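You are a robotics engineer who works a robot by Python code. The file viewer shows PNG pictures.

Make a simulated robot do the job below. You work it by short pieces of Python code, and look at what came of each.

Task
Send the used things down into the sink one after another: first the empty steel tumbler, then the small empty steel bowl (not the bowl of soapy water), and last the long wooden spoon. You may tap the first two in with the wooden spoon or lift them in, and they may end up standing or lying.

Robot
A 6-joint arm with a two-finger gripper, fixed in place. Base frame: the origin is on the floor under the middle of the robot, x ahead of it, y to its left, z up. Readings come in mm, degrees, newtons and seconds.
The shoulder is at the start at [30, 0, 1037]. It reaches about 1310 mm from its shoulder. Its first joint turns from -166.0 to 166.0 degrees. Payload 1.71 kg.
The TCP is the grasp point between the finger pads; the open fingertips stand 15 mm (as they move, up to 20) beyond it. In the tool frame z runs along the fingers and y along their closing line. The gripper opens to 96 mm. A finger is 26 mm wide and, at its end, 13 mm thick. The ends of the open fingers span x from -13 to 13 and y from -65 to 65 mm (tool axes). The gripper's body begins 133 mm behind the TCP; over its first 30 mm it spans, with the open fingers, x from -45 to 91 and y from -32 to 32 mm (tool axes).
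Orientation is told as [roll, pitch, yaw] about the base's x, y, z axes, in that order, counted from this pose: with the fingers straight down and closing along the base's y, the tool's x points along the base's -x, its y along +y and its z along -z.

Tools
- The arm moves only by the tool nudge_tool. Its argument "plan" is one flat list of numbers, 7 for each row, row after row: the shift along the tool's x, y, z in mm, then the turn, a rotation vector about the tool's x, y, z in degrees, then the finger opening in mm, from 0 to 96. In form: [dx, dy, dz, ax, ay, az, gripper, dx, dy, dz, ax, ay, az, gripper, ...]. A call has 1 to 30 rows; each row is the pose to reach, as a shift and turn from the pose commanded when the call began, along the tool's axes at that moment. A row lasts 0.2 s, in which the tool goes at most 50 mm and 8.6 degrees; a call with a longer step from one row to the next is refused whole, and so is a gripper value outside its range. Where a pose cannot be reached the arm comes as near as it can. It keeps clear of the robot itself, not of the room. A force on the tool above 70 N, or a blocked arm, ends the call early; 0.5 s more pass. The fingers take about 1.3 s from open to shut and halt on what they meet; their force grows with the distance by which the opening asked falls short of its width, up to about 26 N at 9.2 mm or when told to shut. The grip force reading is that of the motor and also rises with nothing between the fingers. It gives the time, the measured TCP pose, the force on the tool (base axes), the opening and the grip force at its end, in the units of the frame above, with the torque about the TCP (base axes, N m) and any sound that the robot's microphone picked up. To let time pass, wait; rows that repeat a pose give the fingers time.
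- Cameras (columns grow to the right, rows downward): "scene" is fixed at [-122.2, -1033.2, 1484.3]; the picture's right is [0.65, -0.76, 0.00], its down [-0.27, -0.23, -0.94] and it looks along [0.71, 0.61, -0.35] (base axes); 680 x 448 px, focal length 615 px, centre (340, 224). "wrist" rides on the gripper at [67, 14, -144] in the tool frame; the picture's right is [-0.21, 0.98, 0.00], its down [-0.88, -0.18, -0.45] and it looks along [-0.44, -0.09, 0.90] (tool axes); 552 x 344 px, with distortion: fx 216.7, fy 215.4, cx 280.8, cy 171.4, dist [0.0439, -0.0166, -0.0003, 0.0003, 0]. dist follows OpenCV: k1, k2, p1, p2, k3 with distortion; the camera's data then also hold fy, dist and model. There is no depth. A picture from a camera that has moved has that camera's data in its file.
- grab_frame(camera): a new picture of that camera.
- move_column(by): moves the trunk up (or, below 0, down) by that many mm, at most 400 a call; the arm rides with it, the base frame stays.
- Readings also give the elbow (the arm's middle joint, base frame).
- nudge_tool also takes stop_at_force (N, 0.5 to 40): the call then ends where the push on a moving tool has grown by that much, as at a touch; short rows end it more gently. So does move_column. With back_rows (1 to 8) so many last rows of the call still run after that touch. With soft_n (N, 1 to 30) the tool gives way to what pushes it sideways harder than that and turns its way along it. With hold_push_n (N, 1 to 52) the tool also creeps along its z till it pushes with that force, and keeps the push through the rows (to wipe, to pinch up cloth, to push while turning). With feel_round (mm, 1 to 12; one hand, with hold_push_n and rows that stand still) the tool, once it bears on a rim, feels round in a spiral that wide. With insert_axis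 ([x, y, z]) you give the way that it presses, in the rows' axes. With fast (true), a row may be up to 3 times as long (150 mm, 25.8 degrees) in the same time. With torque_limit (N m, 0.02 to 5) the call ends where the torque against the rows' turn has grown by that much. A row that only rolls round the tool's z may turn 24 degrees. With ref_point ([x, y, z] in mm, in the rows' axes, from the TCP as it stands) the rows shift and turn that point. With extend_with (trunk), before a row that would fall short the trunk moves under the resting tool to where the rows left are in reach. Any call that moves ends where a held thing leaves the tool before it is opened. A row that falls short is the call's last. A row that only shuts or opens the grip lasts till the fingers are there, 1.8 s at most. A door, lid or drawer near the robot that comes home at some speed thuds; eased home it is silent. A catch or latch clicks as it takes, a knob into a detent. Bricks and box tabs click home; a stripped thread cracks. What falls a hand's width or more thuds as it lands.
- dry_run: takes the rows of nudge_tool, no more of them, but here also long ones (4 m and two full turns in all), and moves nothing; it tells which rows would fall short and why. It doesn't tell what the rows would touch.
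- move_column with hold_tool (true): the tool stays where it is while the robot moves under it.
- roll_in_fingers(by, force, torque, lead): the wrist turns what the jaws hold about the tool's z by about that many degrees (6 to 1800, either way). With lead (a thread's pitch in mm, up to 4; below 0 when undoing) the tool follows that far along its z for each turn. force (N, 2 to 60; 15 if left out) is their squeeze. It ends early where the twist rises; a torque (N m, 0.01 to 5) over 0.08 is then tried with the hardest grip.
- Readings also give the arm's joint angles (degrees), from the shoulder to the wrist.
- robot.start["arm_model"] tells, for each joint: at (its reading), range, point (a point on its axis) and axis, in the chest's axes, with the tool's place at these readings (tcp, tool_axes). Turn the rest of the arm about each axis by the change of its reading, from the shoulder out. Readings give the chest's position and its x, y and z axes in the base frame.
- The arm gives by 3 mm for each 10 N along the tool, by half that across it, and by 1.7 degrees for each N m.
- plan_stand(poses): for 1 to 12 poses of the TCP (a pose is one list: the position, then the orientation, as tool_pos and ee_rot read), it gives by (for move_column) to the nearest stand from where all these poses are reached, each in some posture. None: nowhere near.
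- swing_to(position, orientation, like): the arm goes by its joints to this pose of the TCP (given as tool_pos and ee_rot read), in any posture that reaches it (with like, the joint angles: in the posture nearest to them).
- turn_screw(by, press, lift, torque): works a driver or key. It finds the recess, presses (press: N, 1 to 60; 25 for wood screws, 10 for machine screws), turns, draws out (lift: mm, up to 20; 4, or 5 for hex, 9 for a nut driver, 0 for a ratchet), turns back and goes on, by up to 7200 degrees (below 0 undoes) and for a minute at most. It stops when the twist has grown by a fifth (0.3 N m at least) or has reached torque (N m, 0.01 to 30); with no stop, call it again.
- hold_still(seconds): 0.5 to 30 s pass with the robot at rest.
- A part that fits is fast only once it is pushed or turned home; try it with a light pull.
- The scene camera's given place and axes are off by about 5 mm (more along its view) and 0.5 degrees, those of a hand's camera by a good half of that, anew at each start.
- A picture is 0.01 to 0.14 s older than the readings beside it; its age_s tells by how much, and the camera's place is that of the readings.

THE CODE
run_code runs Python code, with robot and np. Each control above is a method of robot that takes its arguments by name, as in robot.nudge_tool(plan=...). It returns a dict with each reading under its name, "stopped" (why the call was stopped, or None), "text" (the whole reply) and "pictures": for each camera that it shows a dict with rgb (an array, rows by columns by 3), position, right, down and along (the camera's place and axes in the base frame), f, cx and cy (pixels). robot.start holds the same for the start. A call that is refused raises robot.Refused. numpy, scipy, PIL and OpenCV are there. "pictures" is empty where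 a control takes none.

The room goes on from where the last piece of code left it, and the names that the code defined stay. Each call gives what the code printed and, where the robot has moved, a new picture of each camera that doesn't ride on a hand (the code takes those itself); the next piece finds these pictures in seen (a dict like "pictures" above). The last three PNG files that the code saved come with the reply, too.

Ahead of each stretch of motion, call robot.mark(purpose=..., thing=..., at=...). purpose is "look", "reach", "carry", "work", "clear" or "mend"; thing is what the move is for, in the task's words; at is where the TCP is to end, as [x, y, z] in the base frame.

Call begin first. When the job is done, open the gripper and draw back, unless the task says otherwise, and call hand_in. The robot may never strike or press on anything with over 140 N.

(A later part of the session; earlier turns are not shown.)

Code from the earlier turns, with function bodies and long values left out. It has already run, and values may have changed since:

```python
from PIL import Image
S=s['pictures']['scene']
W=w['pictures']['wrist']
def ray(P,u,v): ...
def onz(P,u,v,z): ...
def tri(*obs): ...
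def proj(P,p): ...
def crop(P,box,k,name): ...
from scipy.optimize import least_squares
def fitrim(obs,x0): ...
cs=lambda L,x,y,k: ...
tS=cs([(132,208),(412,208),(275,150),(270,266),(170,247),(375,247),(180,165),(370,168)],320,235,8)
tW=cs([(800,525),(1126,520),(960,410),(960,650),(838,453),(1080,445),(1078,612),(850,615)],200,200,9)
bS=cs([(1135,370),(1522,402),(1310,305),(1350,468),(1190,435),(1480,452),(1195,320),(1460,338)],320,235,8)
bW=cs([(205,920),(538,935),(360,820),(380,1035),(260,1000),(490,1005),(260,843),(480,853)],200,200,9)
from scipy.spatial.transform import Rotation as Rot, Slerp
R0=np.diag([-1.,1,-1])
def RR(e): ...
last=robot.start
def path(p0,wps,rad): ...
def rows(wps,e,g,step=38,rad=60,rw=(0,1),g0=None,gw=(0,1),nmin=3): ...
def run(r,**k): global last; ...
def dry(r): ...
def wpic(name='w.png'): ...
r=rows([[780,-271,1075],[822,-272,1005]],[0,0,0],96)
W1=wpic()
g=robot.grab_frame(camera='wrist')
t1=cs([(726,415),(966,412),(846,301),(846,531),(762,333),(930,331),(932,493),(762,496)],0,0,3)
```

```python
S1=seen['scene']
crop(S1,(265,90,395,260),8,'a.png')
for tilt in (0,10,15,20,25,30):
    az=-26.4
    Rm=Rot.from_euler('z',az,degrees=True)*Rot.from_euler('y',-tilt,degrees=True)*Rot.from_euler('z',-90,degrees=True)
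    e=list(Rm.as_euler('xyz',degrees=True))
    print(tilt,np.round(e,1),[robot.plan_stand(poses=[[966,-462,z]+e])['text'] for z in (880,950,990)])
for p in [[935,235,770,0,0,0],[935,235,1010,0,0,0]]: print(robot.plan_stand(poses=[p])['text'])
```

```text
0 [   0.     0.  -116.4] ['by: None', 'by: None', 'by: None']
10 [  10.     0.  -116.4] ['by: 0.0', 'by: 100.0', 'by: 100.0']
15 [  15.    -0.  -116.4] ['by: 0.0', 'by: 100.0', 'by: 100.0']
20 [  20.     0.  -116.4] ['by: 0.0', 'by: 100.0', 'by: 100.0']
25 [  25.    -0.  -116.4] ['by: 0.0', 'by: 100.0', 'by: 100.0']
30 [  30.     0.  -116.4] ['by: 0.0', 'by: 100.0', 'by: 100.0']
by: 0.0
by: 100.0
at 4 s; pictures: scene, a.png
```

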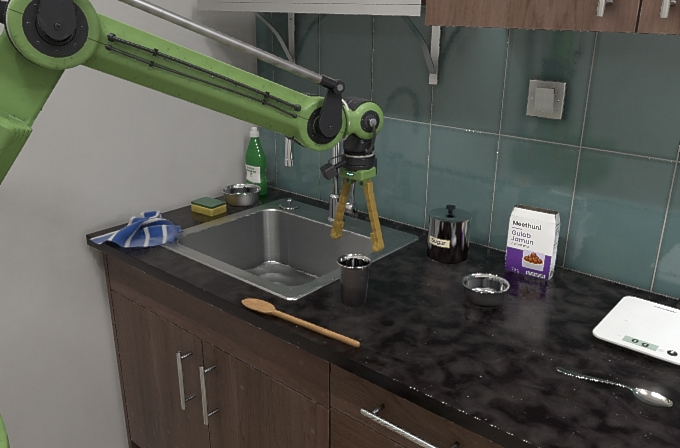

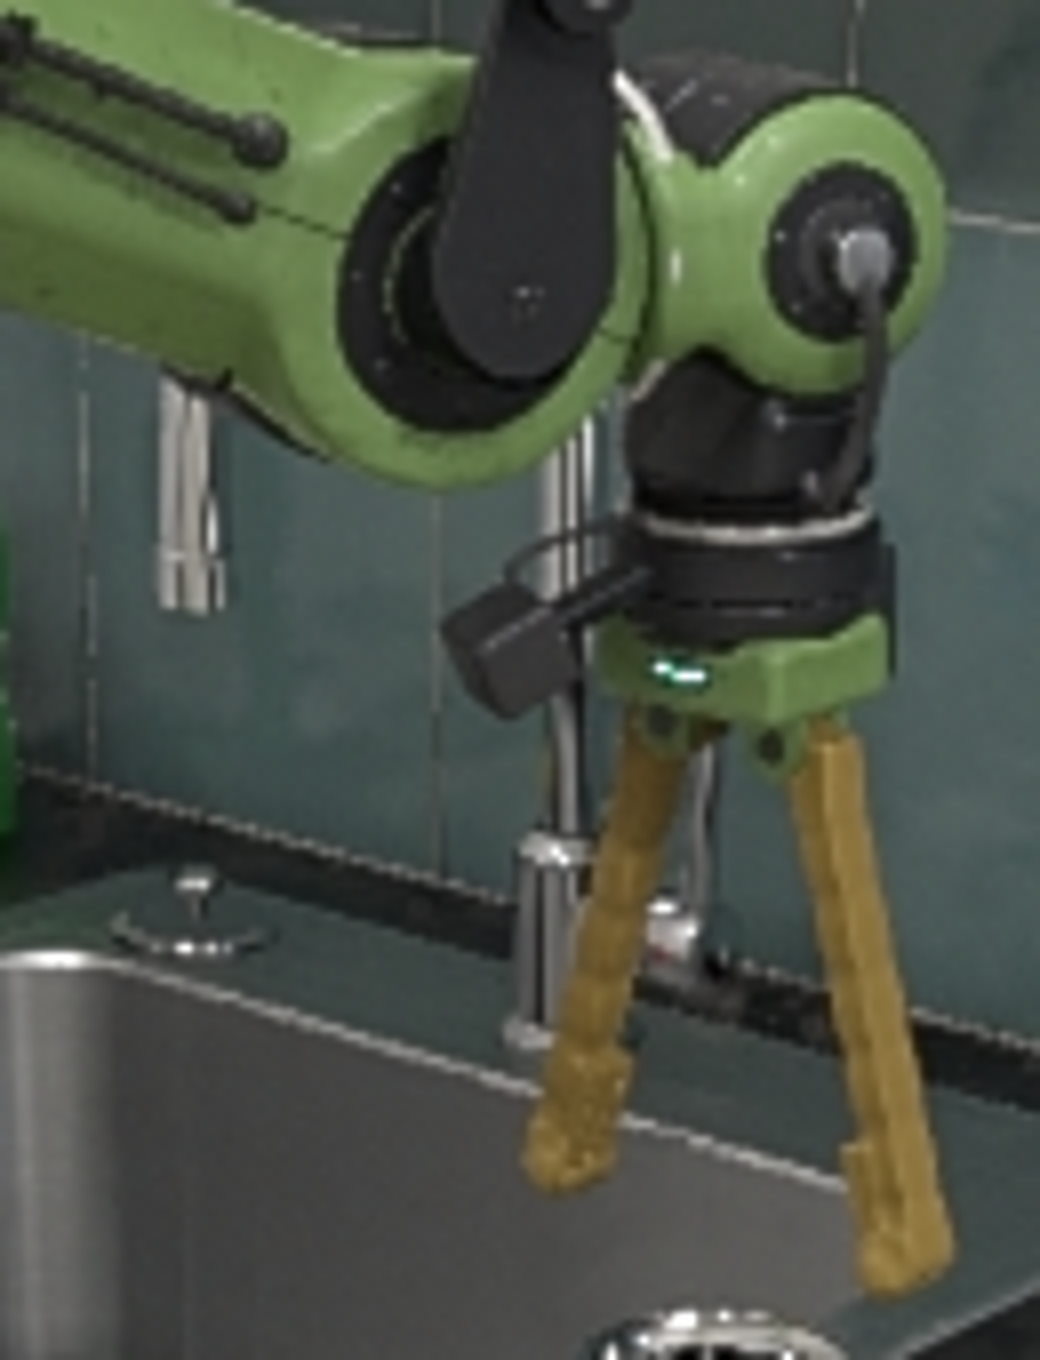

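```python
def dryposes(L):
    p0=np.array(last['tool_pos'],float); Ra=RR(last['ee_rot'])
    r=[list((np.array(p[:3])-p0)@Ra)+list(Rot.from_matrix(Ra.T@RR(p[3:])).as_rotvec(degrees=True))+[90] for p in L]
    dry(r)
dryposes([[816,-272,948,0,0,0],[816,-272,1000,0,0,0],[850,100,980,0,0,0],[920,235,930,0,0,0],[925,235,770,0,0,0],[900,220,900,0,0,0],[830,50,930,0,0,-30],[950,-455,960,15,0,-116],[966,-462,880,15,0,-116],[966,-462,950,15,0,-116],[913,-45,950,15,0,-93],[913,-45,700,15,0,-93],[670,-230,930,0,0,-90],[670,-230,875,0,0,-90],[830,110,700,0,0,-90]])
def adj(P,x):
    Q=dict(P); M=np.c_[P['right'],P['down'],P['along']]
    M2=M@Rot.from_rotvec(x[:3],degrees=True).as_matrix()
    Q['right'],Q['down'],Q['along']=M2.T; Q['position']=P['position']+M@x[3:6]; return Q
OBS={'spoon end':[(S,1078/3,1034/3),(W,712/3,572/3),(W1,418/3,42/3)],
'steel':[(S,1670/3,1107/3),(W,438/3,794/3),(W1,42/3,598/3)],
'steeltip':[(S,2018/3,1212/3),(W,233/3,833/3)],
'corner':[(S,872/3,899/3),(W,1034/3,578/3),(W1,1092/3,70/3)],
'red':[(S,265+662/8,90+955/8),(W,330+637/6,130+1138/6),(W1,1526/3,881/3)],
'plug':[(S,265+195/8,90+880/8),(W,330+1145/6,130+1023/6)],
'btn':[(S,2018/3,1058/3),(W,362/3,939/3),(W1,0,857/3)],
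'sugar':[(S,1317/3,727/3),(W,944/3,970/3),(W1,920/3,899/3)],
'drain':[(W,330+522/6,130+503/6),(W1,1395/3,417/3)],
'digit':[(S,1935/3,1034/3),(W,405/3,933/3),(W1,55/3,845/3)],
}
def bundle():
    names=list(OBS); x0=np.r_[np.zeros(12),np.ravel([tri(*OBS[n])[0] for n in names])]
    def res(x):
        o=list(x[:3]/.5)+list(x[3:6]/[5,5,10])+list(x[6:9]/.3)+list(x[9:12]/3)
        for i,n in enumerate(names):
            for P,u,v in OBS[n]:
                o+=list((proj(adj(P,x[6:12] if 'dist' in P else x[:6]),x[12+3*i:15+3*i])[0]-[u,v])/.6)
        return o
    r=least_squares(res,x0); sd=np.sqrt(np.diag(np.linalg.inv(r.jac.T@r.jac)))
    print(r.x[:6],r.x[6:12],r.cost)
    for i,n in enumerate(names): print(n,r.x[12+3*i:15+3*i],sd[12+3*i:15+3*i])
    return r.x[:6],r.x[6:12]
xs,xw=bundle()
A=lambda P: adj(P,xw if 'dist' in P else xs)
print(fitrim([(A(W1),t1),(A(W),tW),(A(S),tS)],[820,-272,950,37]));print(fitrim([(A(S),bS),(A(W),bW)],[1018,-485,890,50]))
print('tap base',tri((A(S),1008/3,660/3),(A(W),1338/3,910/3),(A(W1),1550/3,815/3)))
for n,a in [('spout',(867,497)),('',(868,420)),('',(885,362)),('',(915,327)),('arch',(950,315)),('',(985,328)),('',(1006,370)),('riser',(1010,450))]:
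    o,d=ray(A(S),a[0]/3,a[1]/3); print(n,o+d*(100-o[1])/d[1])
print('tips',proj(A(S1),[[818.9,-272.6+58,997],[818.9,-272.6-58,997]]),cs([(570,1175),(900,1275)],265,90,8))
```

```text
every row is in reach
[ 0.29  0.04  0.1  -1.38 -2.75  3.97] [-0.07  0.1  -0.05 -0.84 -0.38  0.71] 8.158647279759279
spoon end [ 676.19 -398.14  867.06] [2.93 3.16 3.  ]
steel [ 855.92 -711.51  858.28] [3.11 3.53 3.44]
steeltip [ 854.11 -899.72  871.4 ] [3.76 3.93 4.08]
corner [ 732.49 -162.85  862.49] [2.98 3.16 3.33]
red [1173.13   41.23  911.26] [7.   5.39 4.8 ]
plug [1174.65  281.59  887.47] [14.1  11.58  8.27]
btn [1016.16 -860.96  874.18] [3.47 3.99 3.83]
sugar [1126.49 -293.14  910.36] [4.52 3.19 3.79]
drain [980.18  97.86 693.9 ] [4.57 5.5  6.5 ]
digit [1012.42 -814.27  875.05] [3.42 3.87 3.74]
(array([ 815.58, -272.61,  958.24,   37.65]), array([-0.1, -0.4, -0.2,  0.1,  0.1,  0.2, -0.9, -0.5, -0.2, -0.1,  0.1,
        1.7,  0.5, -0.6,  1.2, -0.5, -0.2, -0.6,  0.6,  0.9,  0.4, -0.4,
       -0.5, -0.5]))
(array([1016.49, -482.67,  897.4 ,   51.72]), array([ 0.8, -0.9, -0.2, -0.4,  2.7, -0.1, -1.4,  0.1, -0.5, -0.2, -0.3,
        1.9,  0. ,  0. , -0.5, -1.2]))
tap base (array([1195.4,  104.3,  858.8]), [np.float64(1.5), np.float64(0.6), np.float64(1.5)])
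spout [ 999.07  100.   1066.08]
 [1003.2  100.  1134.4]
 [1026.2   100.   1181.84]
 [1064.98  100.   1207.21]
arch [1110.86  100.   1211.97]
 [1158.25  100.   1194.1 ]
 [1187.6   100.   1150.86]
riser [1192.99  100.   1073.09]
tips [[334.45 237.  ]
 [377.16 250.32]] [(336.25, 236.875), (377.5, 249.375)]
at 4 s; pictures: scene
```

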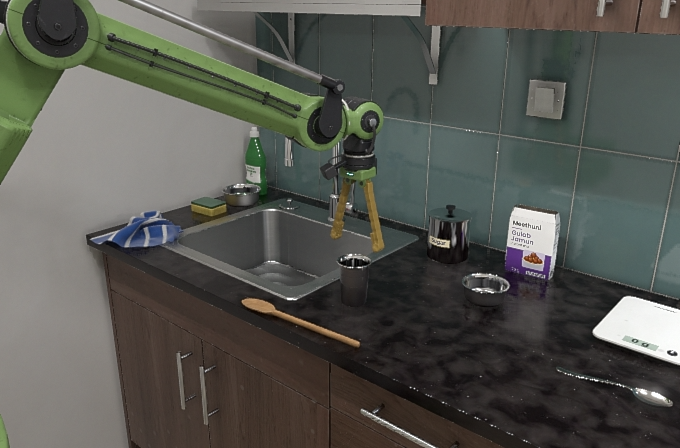

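```python
robot.mark(purpose='reach',thing='empty steel tumbler',at=[815.6,-272.6,949])
run(rows([[815.6,-272.6,949]],[0,0,0],96,step=20))
p=np.array(last['tool_pos'])
if np.abs(p-[815.6,-272.6,949]).max()<3.5:
    run([[0,0,0,0,0,0,69]])
W2=wpic()
```

```text
t: 5.1
tool_pos: [817.4, -272.4, 947.5]
ee_rot: [-0.1, -0.1, -0.1]
contact_force: [0.3, -0.3, 0.1]
torque: [0.05, 0.03, -0.01]
opening: 96.1
finger_force: 0.0
joint angles: [19.5, 38.1, 0.0, 118.1, 0.2, 89.0, -19.4]
elbow: [320.7, -102.9, 1430.3]
joints allow a turn about the tool's z of: [190.0, -150.0]
trunk travel left (down, up): [-204.0, 186.0]
chest position: [17.6, 0.3, 1038.7]
chest axes: [[0.9999, -0.0002, -0.0158], [0.0002, 1.0, 0.0], [0.0158, 0.0, 0.9999]]
t: 6.1
tool_pos: [817.7, -272.8, 947.2]
ee_rot: [-0.1, 0.0, -0.1]
contact_force: [-0.3, 0.0, -0.3]
mean force: [-0.4, 0.19, -0.06]
torque: [0.0, 0.01, -0.03]
opening: 79.8
finger_force: 24.5
joint angles: [19.5, 38.2, 0.0, 118.1, 0.2, 89.1, -19.4]
elbow: [321.4, -102.6, 1426.9]
joints allow a turn about the tool's z of: [190.0, -150.0]
trunk travel left (down, up): [-204.0, 186.0]
chest position: [17.6, 0.3, 1038.7]
chest axes: [[0.9999, -0.0002, -0.0158], [0.0002, 1.0, 0.0], [0.0158, 0.0, 0.9999]]
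at 6 s; pictures: scene, w.png
```

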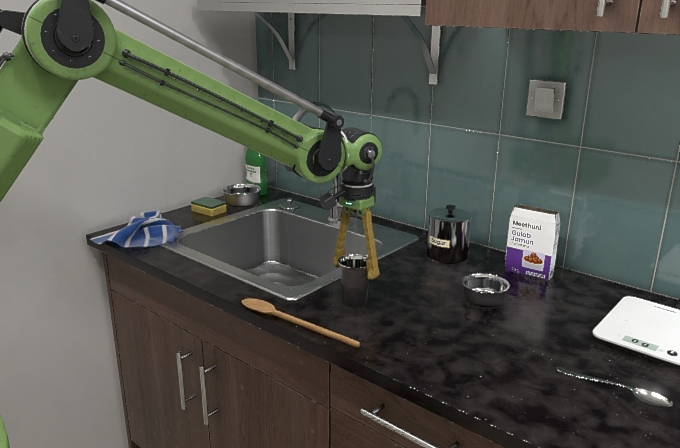

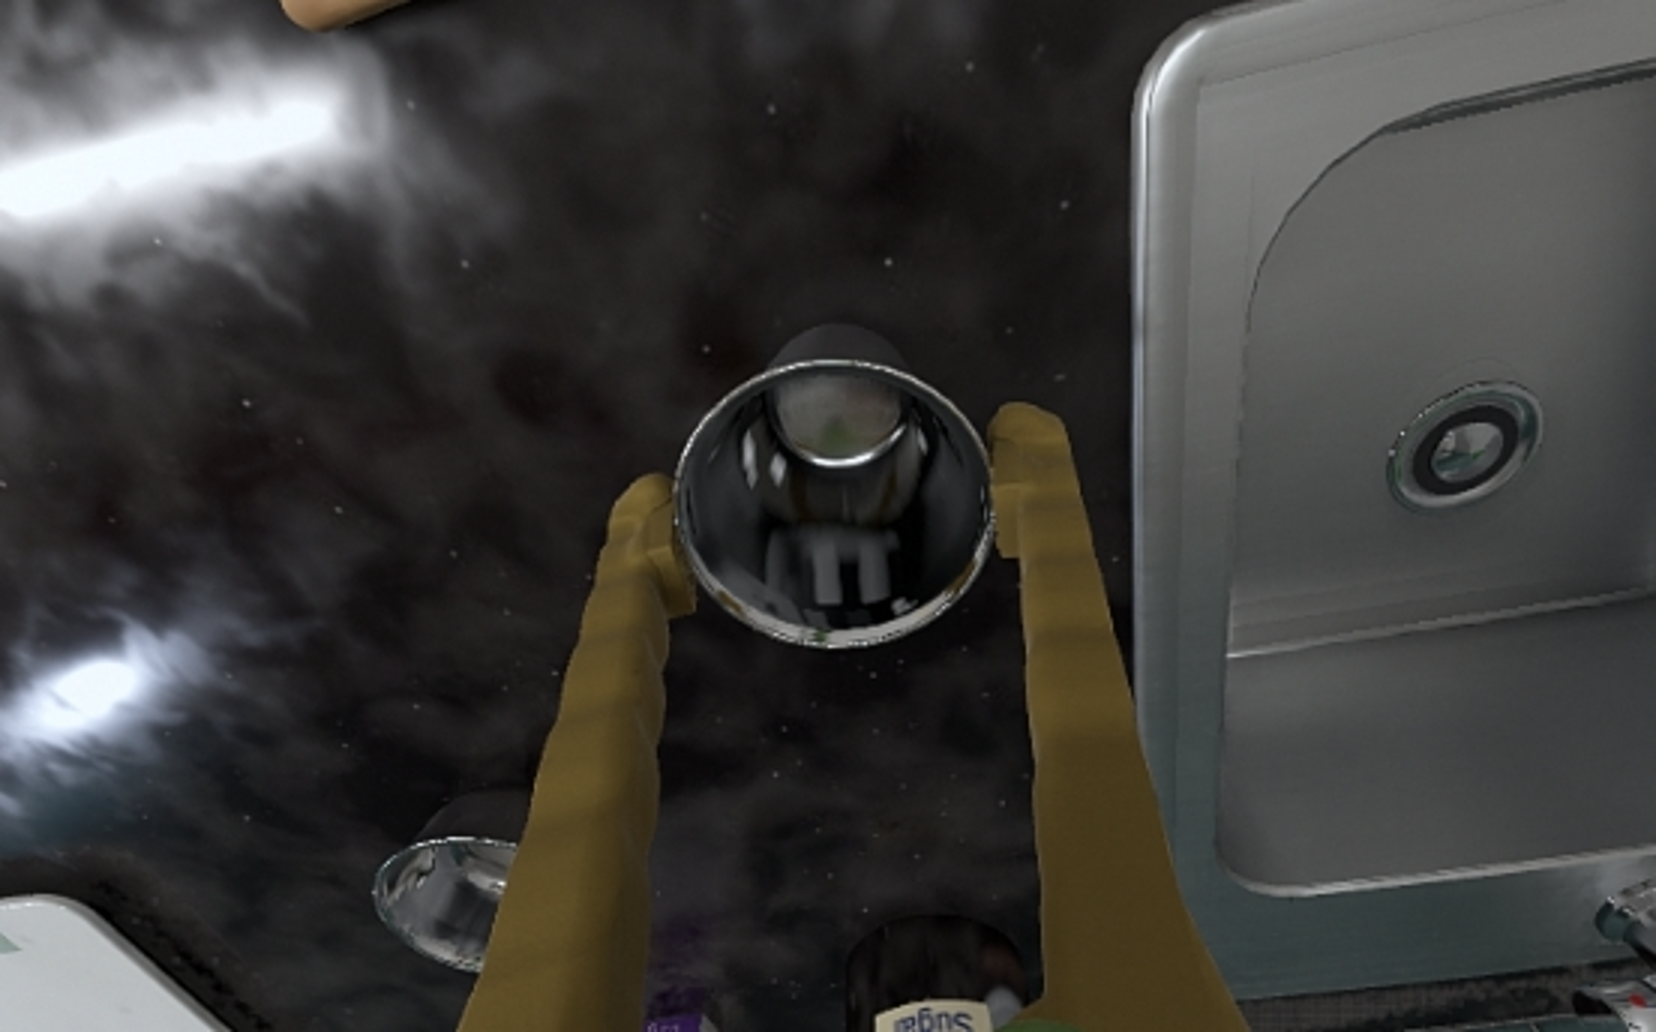

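```python
robot.mark(purpose='carry',thing='empty steel tumbler',at=[930,232,782])
r=rows([[818,-272,1005],[840,90,1000],[928,230,925],[930,232,808]],[0,0,0],69,step=38,rad=90); dry(r); print(len(r))
run(r); W3=wpic()
```

```text
every row is in reach
21
t: 10.8
tool_pos: [928.9, 232.9, 808.8]
ee_rot: [-0.1, 0.0, 0.0]
contact_force: [-0.2, 0.3, -1.3]
torque: [-0.03, -0.03, 0.0]
opening: 79.8
finger_force: 23.8
joint angles: [-14.9, 56.4, 0.0, 121.0, -0.4, 89.1, 14.9]
elbow: [431.7, 107.4, 1311.2]
joints allow a turn about the tool's z of: [150.0, -180.0]
trunk travel left (down, up): [-204.0, 186.0]
chest position: [17.8, 0.4, 1038.7]
chest axes: [[0.9999, -0.0001, -0.016], [0.0001, 1.0, -0.0001], [0.016, 0.0001, 0.9999]]
at 11 s; pictures: scene, w.png
```

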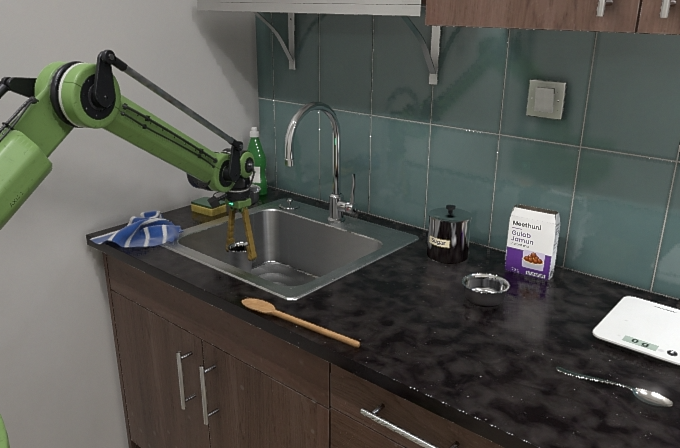

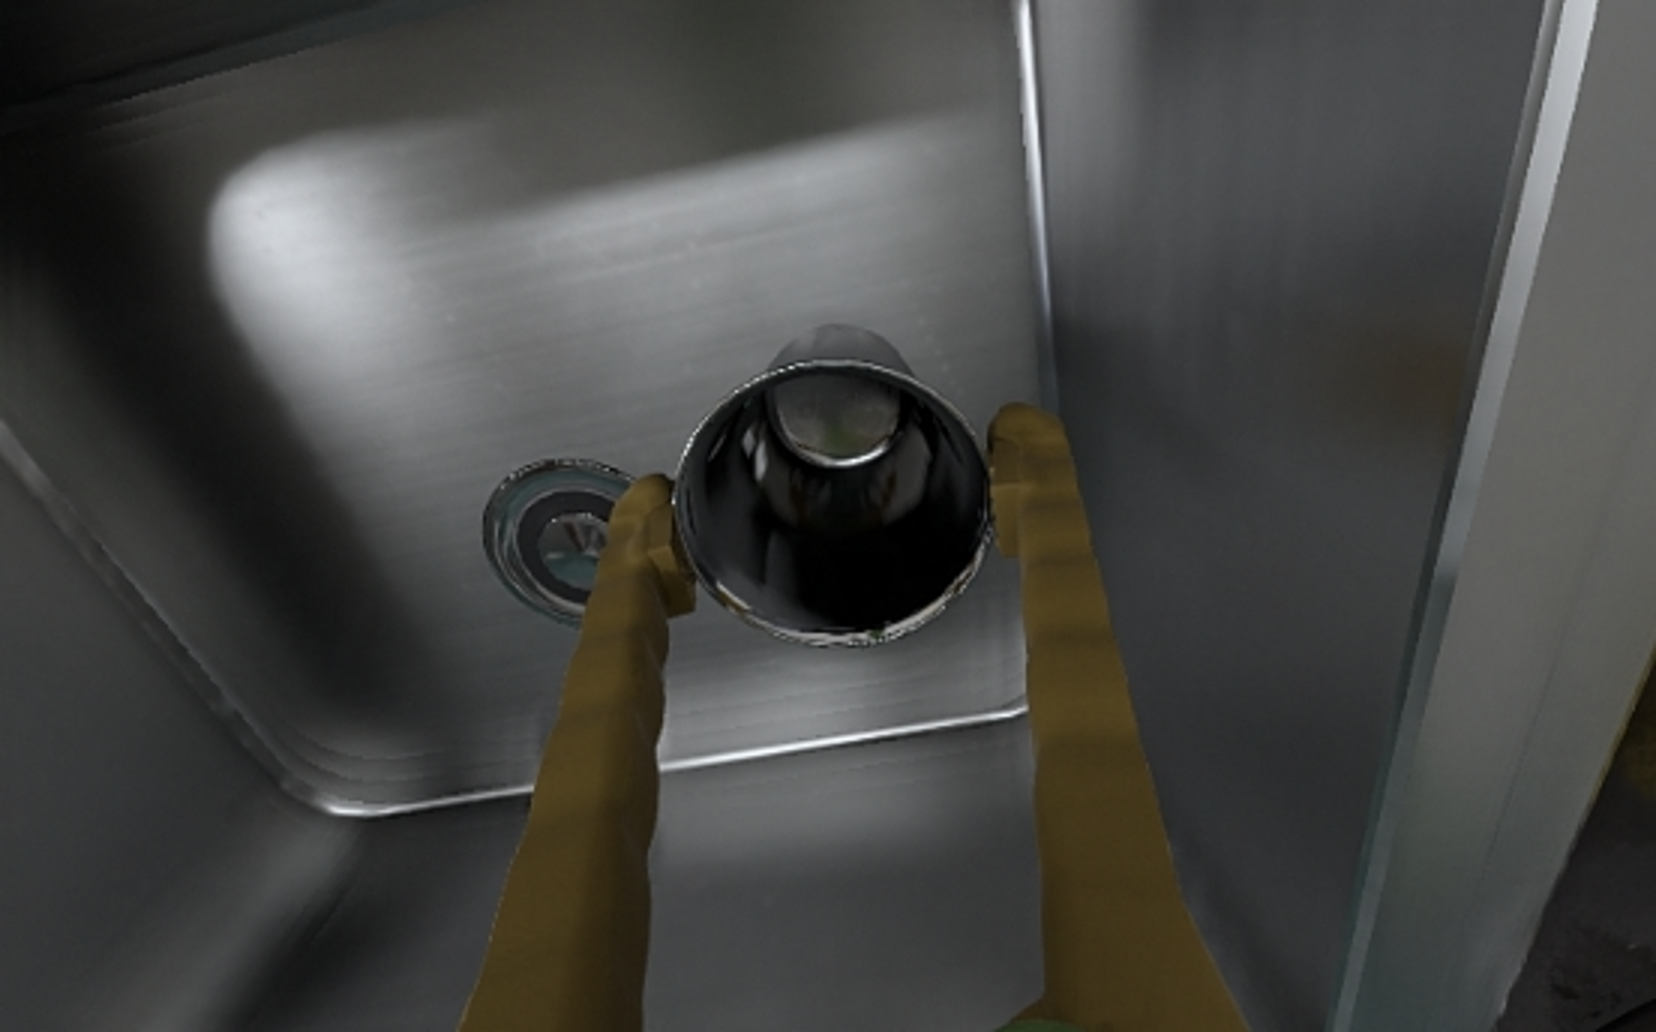

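```python
print(tri((A(W1),1395/3,417/3),(A(W2),1466/3,450/3),(A(W3),578/3,548/3)))
run([[0,0,z,0,0,0,69] for z in (5,10,15,20,23,26,29,32,35,38,41)],stop_at_force=2.5); W4=wpic()
```

```text
(array([980.6,  97.2, 693.1]), [np.float64(1.1), np.float64(1.3), np.float64(0.7)])
t: 13.2
tool_pos: [927.6, 233.6, 778.4]
ee_rot: [-0.2, 0.0, 0.0]
contact_force: [-0.6, -0.2, 1.5]
torque: [-0.01, 0.05, -0.03]
opening: 79.8
finger_force: 23.7
joint angles: [-14.9, 58.6, 0.0, 123.3, -0.4, 89.2, 14.9]
elbow: [443.8, 109.4, 1298.3]
joints allow a turn about the tool's z of: [150.0, -180.0]
trunk travel left (down, up): [-204.0, 186.0]
chest position: [17.7, 0.3, 1038.7]
chest axes: [[0.9999, -0.0001, -0.0159], [0.0001, 1.0, -0.0001], [0.0159, 0.0001, 0.9999]]
stopped in row 10: the force on the tool changed by as much as was asked; the commanded pose now lies on the row's line, as far along as the tool got
at 13 s; pictures: scene, w.png
```

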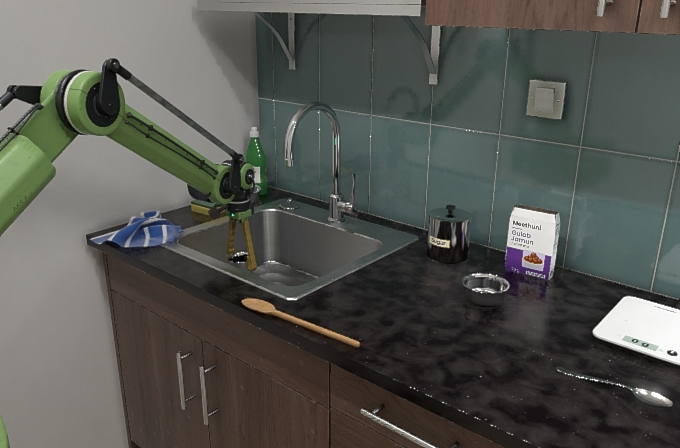

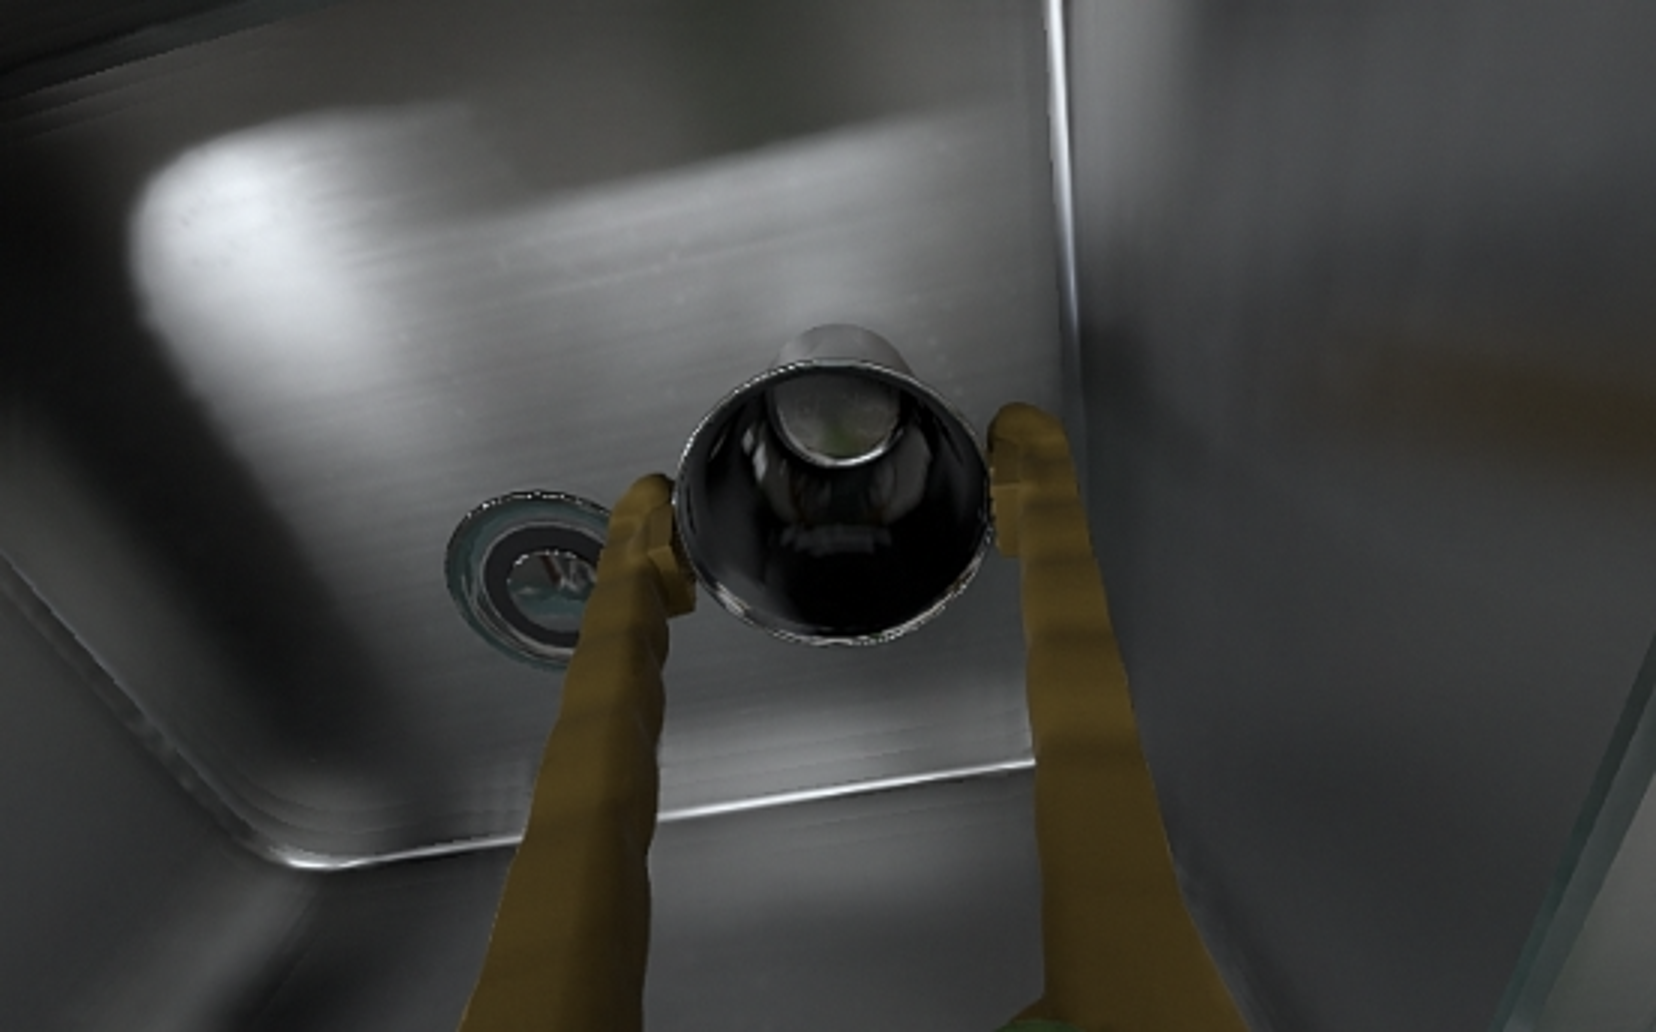

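```python
az=-26.0; eb=[-20,0,90+az]; ub=np.array([np.cos(np.radians(az)),np.sin(np.radians(az)),0])
zb=RR(eb)[:,2]; print(zb)
gb=np.array([1016.5,-482.7,889])-46.5*ub; pre=gb-50*zb; print(gb,pre)
dryposes([list(pre)+eb,list(gb)+eb,list(gb+[0,0,60])+eb,[935,-15,945]+eb,[935,-15,715]+eb])
robot.mark(purpose='clear',thing='empty steel tumbler',at=[928,233,778])
run([[0,0,0,0,0,0,96]])
r=rows([[926,233,885],[845,110,940],[880,-250,975],pre],eb,24,step=40,rad=70,rw=(0.14,0.95),g0=96,gw=(0.15,0.6)); dry(r); print(len(r))
robot.mark(purpose='reach',thing='small empty steel bowl',at=[float(x) for x in gb])
run(r); W5=wpic()
```

```text
[ 0.31 -0.15 -0.94]
[ 974.71 -462.32  889.  ] [ 959.34 -454.82  935.98]
every row is in reach
t: 14.1
tool_pos: [927.7, 234.0, 778.6]
ee_rot: [0.2, -0.3, -0.1]
contact_force: [-0.2, 0.4, -0.5]
mean force: [-0.14, -0.27, 0.38]
torque: [-0.02, 0.0, 0.0]
opening: 95.9
finger_force: 0.2
joint angles: [-14.8, 58.5, 0.0, 123.5, -0.1, 88.8, 14.8]
elbow: [440.7, 107.5, 1299.5]
joints allow a turn about the tool's z of: [150.0, -180.0]
trunk travel left (down, up): [-204.0, 186.0]
chest position: [17.7, 0.3, 1038.7]
chest axes: [[0.9999, -0.0001, -0.0159], [0.0001, 1.0, -0.0001], [0.0159, 0.0001, 0.9999]]
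every row is in reach
24
t: 19.4
tool_pos: [963.4, -455.3, 933.6]
ee_rot: [-20.0, -0.1, 64.2]
contact_force: [-0.4, 0.2, 0.0]
torque: [-0.02, 0.0, 0.0]
opening: 23.7
finger_force: 0.1
joint angles: [26.6, 53.3, 0.0, 109.0, 0.7, 69.2, -90.9]
elbow: [388.9, -177.9, 1336.2]
joints allow a turn about the tool's z of: [260.0, -80.0]
trunk travel left (down, up): [-204.0, 186.0]
chest position: [17.8, 0.2, 1038.7]
chest axes: [[0.9999, 0.0, -0.0161], [0.0, 1.0, 0.0001], [0.0161, -0.0001, 0.9999]]
at 19 s; pictures: scene, w.png
```

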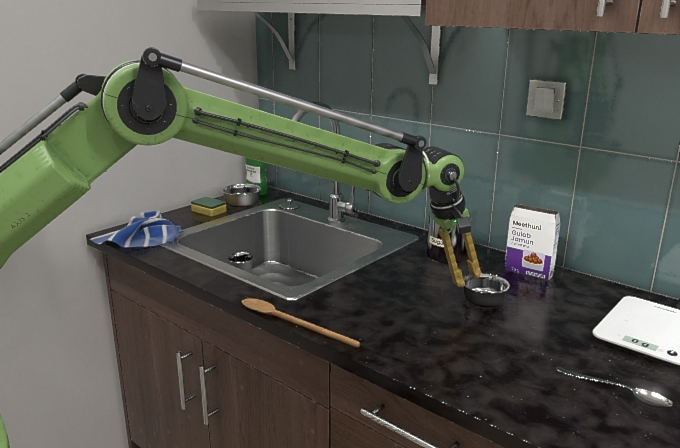

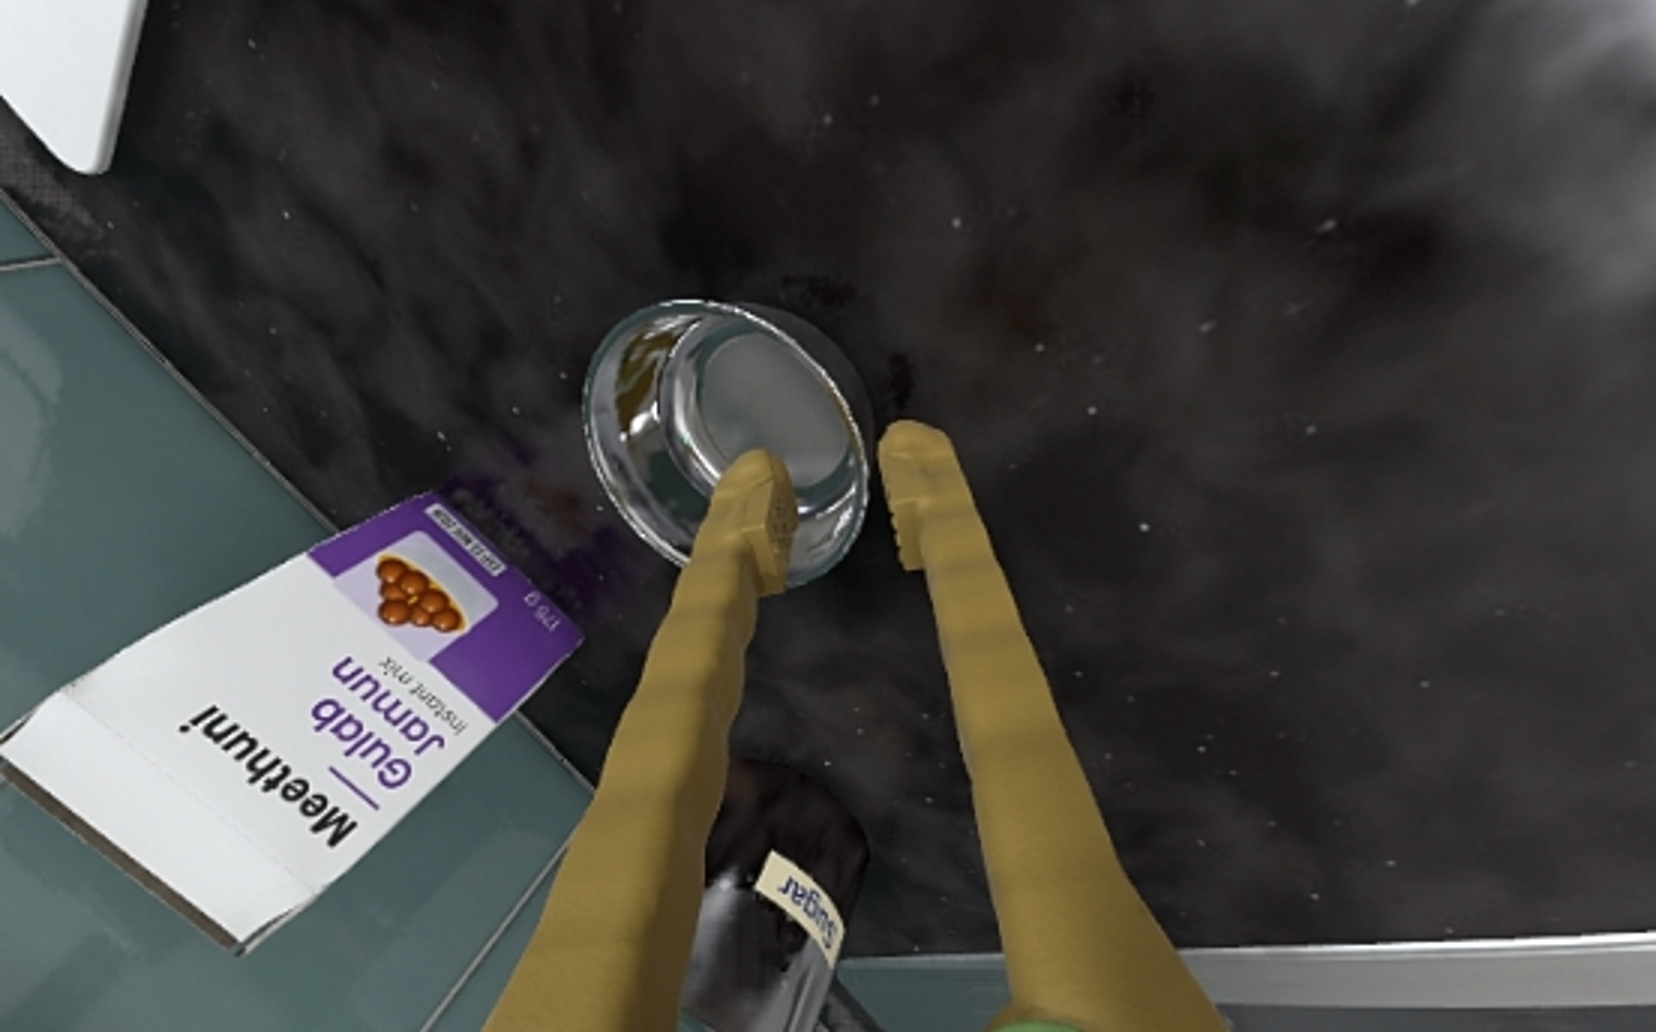

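```python
b5=cs([(583,410),(606,338),(690,298),(760,318),(825,375),(869,470),(845,555),(800,585),(660,553),(605,487)],0,0,3)
b2=cs([(374,892),(400,851),(460,838),(400,940),(470,971)],0,0,3)
print(fitrim([(A(W5),b5),(A(W2),b2),(A(W),bW),(A(S),bS)],[1018,-485,890,50]))
print(fitrim([(A(W5),b5),(A(W2),b2)],[1018,-485,890,50]))
print(fitrim([(W5,b5),(W2,b2)],[1018,-485,890,50]))
tp=np.array(last['tool_pos']);Rm=RR(last['ee_rot'])
for P in (W5,A(W5)): print(proj(P,[tp+Rm@[0,y,0] for y in (-12,0,12)])*3)
```

```text
(array([1015.21, -481.62,  898.  ,   51.52]), array([-2.5, -3.2, -2. , -1.6, -1.3,  1.3,  2.1,  2. ,  0.6, -1.5,  1.2,
        1.5, -0.4,  1.8, -0.2,  0.2, -0.6, -0.7,  2.6,  0.9,  0.2, -0.4,
       -1.9, -0.5,  0.8, -0.8,  0.5,  2.3,  1.6, -2.7,  0.8]))
(array([1012.3 , -479.58,  900.62,   50.54]), array([-0.1, -0.7, -0.4, -1. , -1.8, -0.4, -0.1,  0.1,  0.7,  0. ,  1. ,
        2. ,  0.8,  0.9, -1. ]))
(array([1011.41, -479.36,  901.46,   50.4 ]), array([-0.1, -0.7, -0.3, -0.8, -1.6, -0.2, -0.1,  0.1,  0.7,  0. ,  0.8,
        1.7,  0.6,  0.9, -1. ]))
[[793.75 514.25]
 [840.91 505.4 ]
 [888.71 496.44]]
[[795.78 514.99]
 [843.19 506.16]
 [891.23 497.21]]
at 19 s; pictures: none, as the robot has not moved
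```

```python
gb=np.array([1012.3,-479.8,891])-45.3*ub; print(gb)
robot.mark(purpose='reach',thing='small empty steel bowl',at=[float(x) for x in gb])
run(rows([gb],eb,24,step=14))
if np.abs(np.array(last['tool_pos'])-gb).max()<4 and np.linalg.norm(last['contact_force'])<4:
    run([[0,0,0,0,0,0,0]])
W6=wpic()
```

```text
[ 971.58 -459.94  891.  ]
t: 21.1
tool_pos: [972.2, -460.6, 891.8]
ee_rot: [-19.9, 0.0, 64.4]
contact_force: [-0.2, -0.4, -0.7]
torque: [0.05, -0.03, 0.01]
opening: 23.7
finger_force: 0.1
joint angles: [26.5, 56.7, 0.0, 111.4, 0.7, 69.2, -90.9]
elbow: [402.0, -188.1, 1312.2]
joints allow a turn about the tool's z of: [260.0, -80.0]
trunk travel left (down, up): [-204.0, 186.0]
chest position: [17.7, 0.2, 1038.7]
chest axes: [[0.9999, 0.0, -0.0159], [0.0, 1.0, 0.0001], [0.0159, -0.0001, 0.9999]]
t: 22.0
tool_pos: [971.9, -460.4, 892.0]
ee_rot: [-19.7, 0.5, 64.4]
contact_force: [0.1, 0.4, 0.6]
mean force: [-0.45, -0.23, -0.07]
torque: [-0.02, 0.05, 0.0]
opening: 4.6
finger_force: 24.1
joint angles: [26.4, 56.7, 0.0, 111.3, 0.2, 69.5, -90.7]
elbow: [406.0, -186.6, 1308.9]
joints allow a turn about the tool's z of: [260.0, -80.0]
trunk travel left (down, up): [-204.0, 186.0]
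chest position: [17.7, 0.2, 1038.7]
chest axes: [[0.9999, 0.0, -0.0159], [0.0, 1.0, 0.0001], [0.0159, -0.0001, 0.9999]]
at 22 s; pictures: scene, w.png
```

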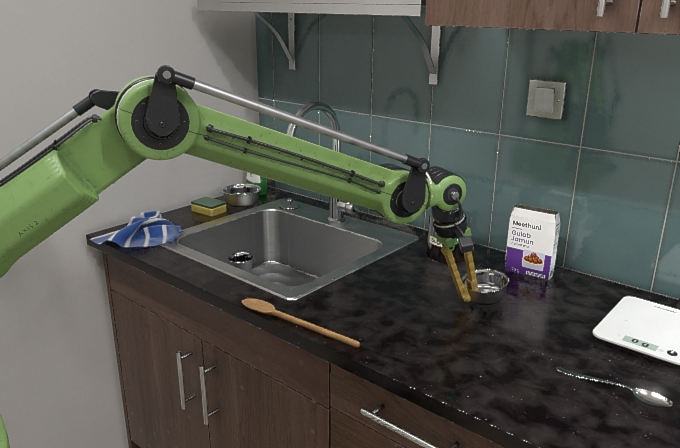

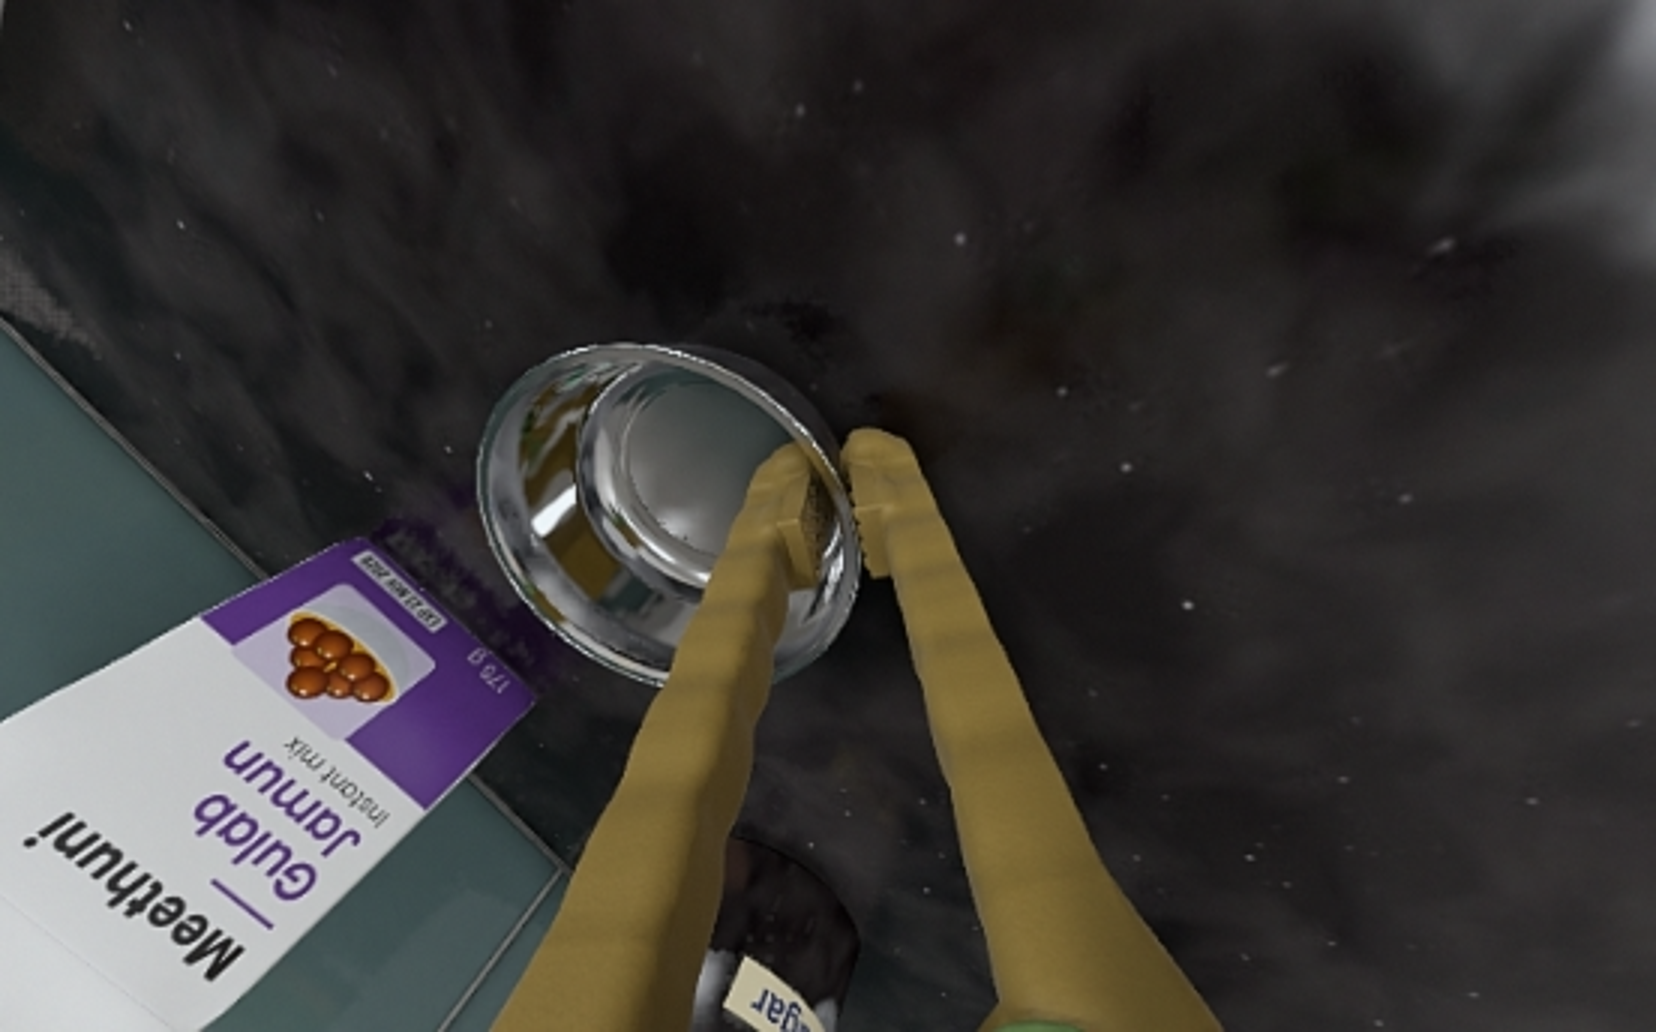

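```python
S6=seen['scene']
b6=cs([(476,470),(495,405),(550,358),(620,342),(700,356),(770,400),(825,462),(861,565),(840,635),(790,676),(650,686),(580,655),(520,597),(486,530)],0,0,3)
def circ(obs,x0,r=50.7):
    def res(x):
        n=np.array([x[3],x[4],1]);n/=np.linalg.norm(n);o=[]
        for P,pts in obs:
            for u,v in pts:
                c,d=ray(P,u,v);p=c+d*((x[:3]-c)@n)/(d@n);o.append(np.linalg.norm(p-x[:3])-r)
        return o
    q=least_squares(res,x0,x_scale=[1,1,1,.01,.01]);return q.x,np.degrees(np.arctan(q.x[3:])),np.round(q.fun,1)
print(circ([(W6,b6)],[1012,-480,900,0,0]));print(circ([(W5,b5)],[1012,-480,900,0,0]))
im=Image.new('RGB',(1600,700))
for i,P in enumerate((S,S6)): im.paste(Image.fromarray(P['rgb']).crop((445,250,525,320)).resize((800,700),Image.BICUBIC),(800*i,0))
im.save('a.png')
```

```text
(array([1011.64, -477.89,  907.53,   -0.14,    0.05]), array([-7.94,  3.  ]), array([-0. ,  0.1, -0. ,  0.2,  0.4, -0.4, -0.6,  0.6,  0.5, -0.7, -0.3,
        0.7,  0.1, -0.5]))
(array([1013.22, -479.05,  900.15,    0.01,   -0.01]), array([ 0.32, -0.34]), array([ 0.1, -0.3,  0.4,  0.1, -0.7,  0.5,  0. , -0.3,  0.2, -0.1]))
at 22 s; pictures: a.png
```

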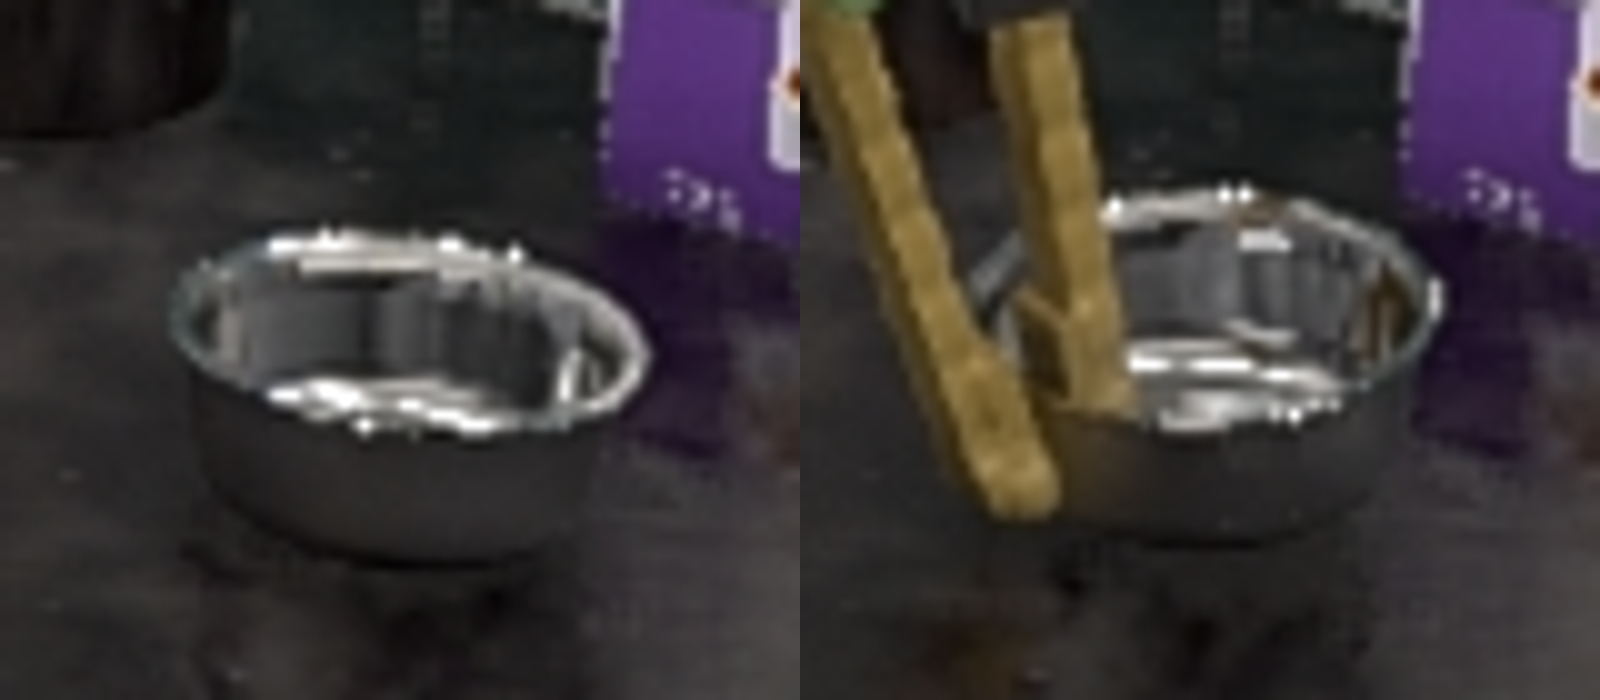

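```python
eb2=[-12,0,64]
robot.mark(purpose='carry',thing='small empty steel bowl',at=[925,-15,723])
r=rows([[968,-458,950],[925,-15,955],[925,-15,742]],eb2,0,step=36,rad=75,rw=(0.15,0.7)); dry(r); print(len(r))
run(r); W7=wpic()
```

```text
every row is in reach
22
t: 26.8
tool_pos: [927.2, -15.2, 742.9]
ee_rot: [-12.1, -0.5, 63.7]
contact_force: [-0.2, 0.1, -0.8]
torque: [0.0, 0.06, -0.06]
opening: 4.6
finger_force: 24.2
joint angles: [-0.5, 54.4, 0.0, 134.8, -5.1, 78.1, -62.6]
elbow: [434.8, 2.7, 1327.5]
joints allow a turn about the tool's z of: [230.0, -110.0]
trunk travel left (down, up): [-204.0, 186.0]
chest position: [17.9, 0.2, 1038.7]
chest axes: [[0.9999, 0.0, -0.0161], [0.0, 1.0, 0.0], [0.0161, 0.0, 0.9999]]
at 27 s; pictures: scene, w.png
```

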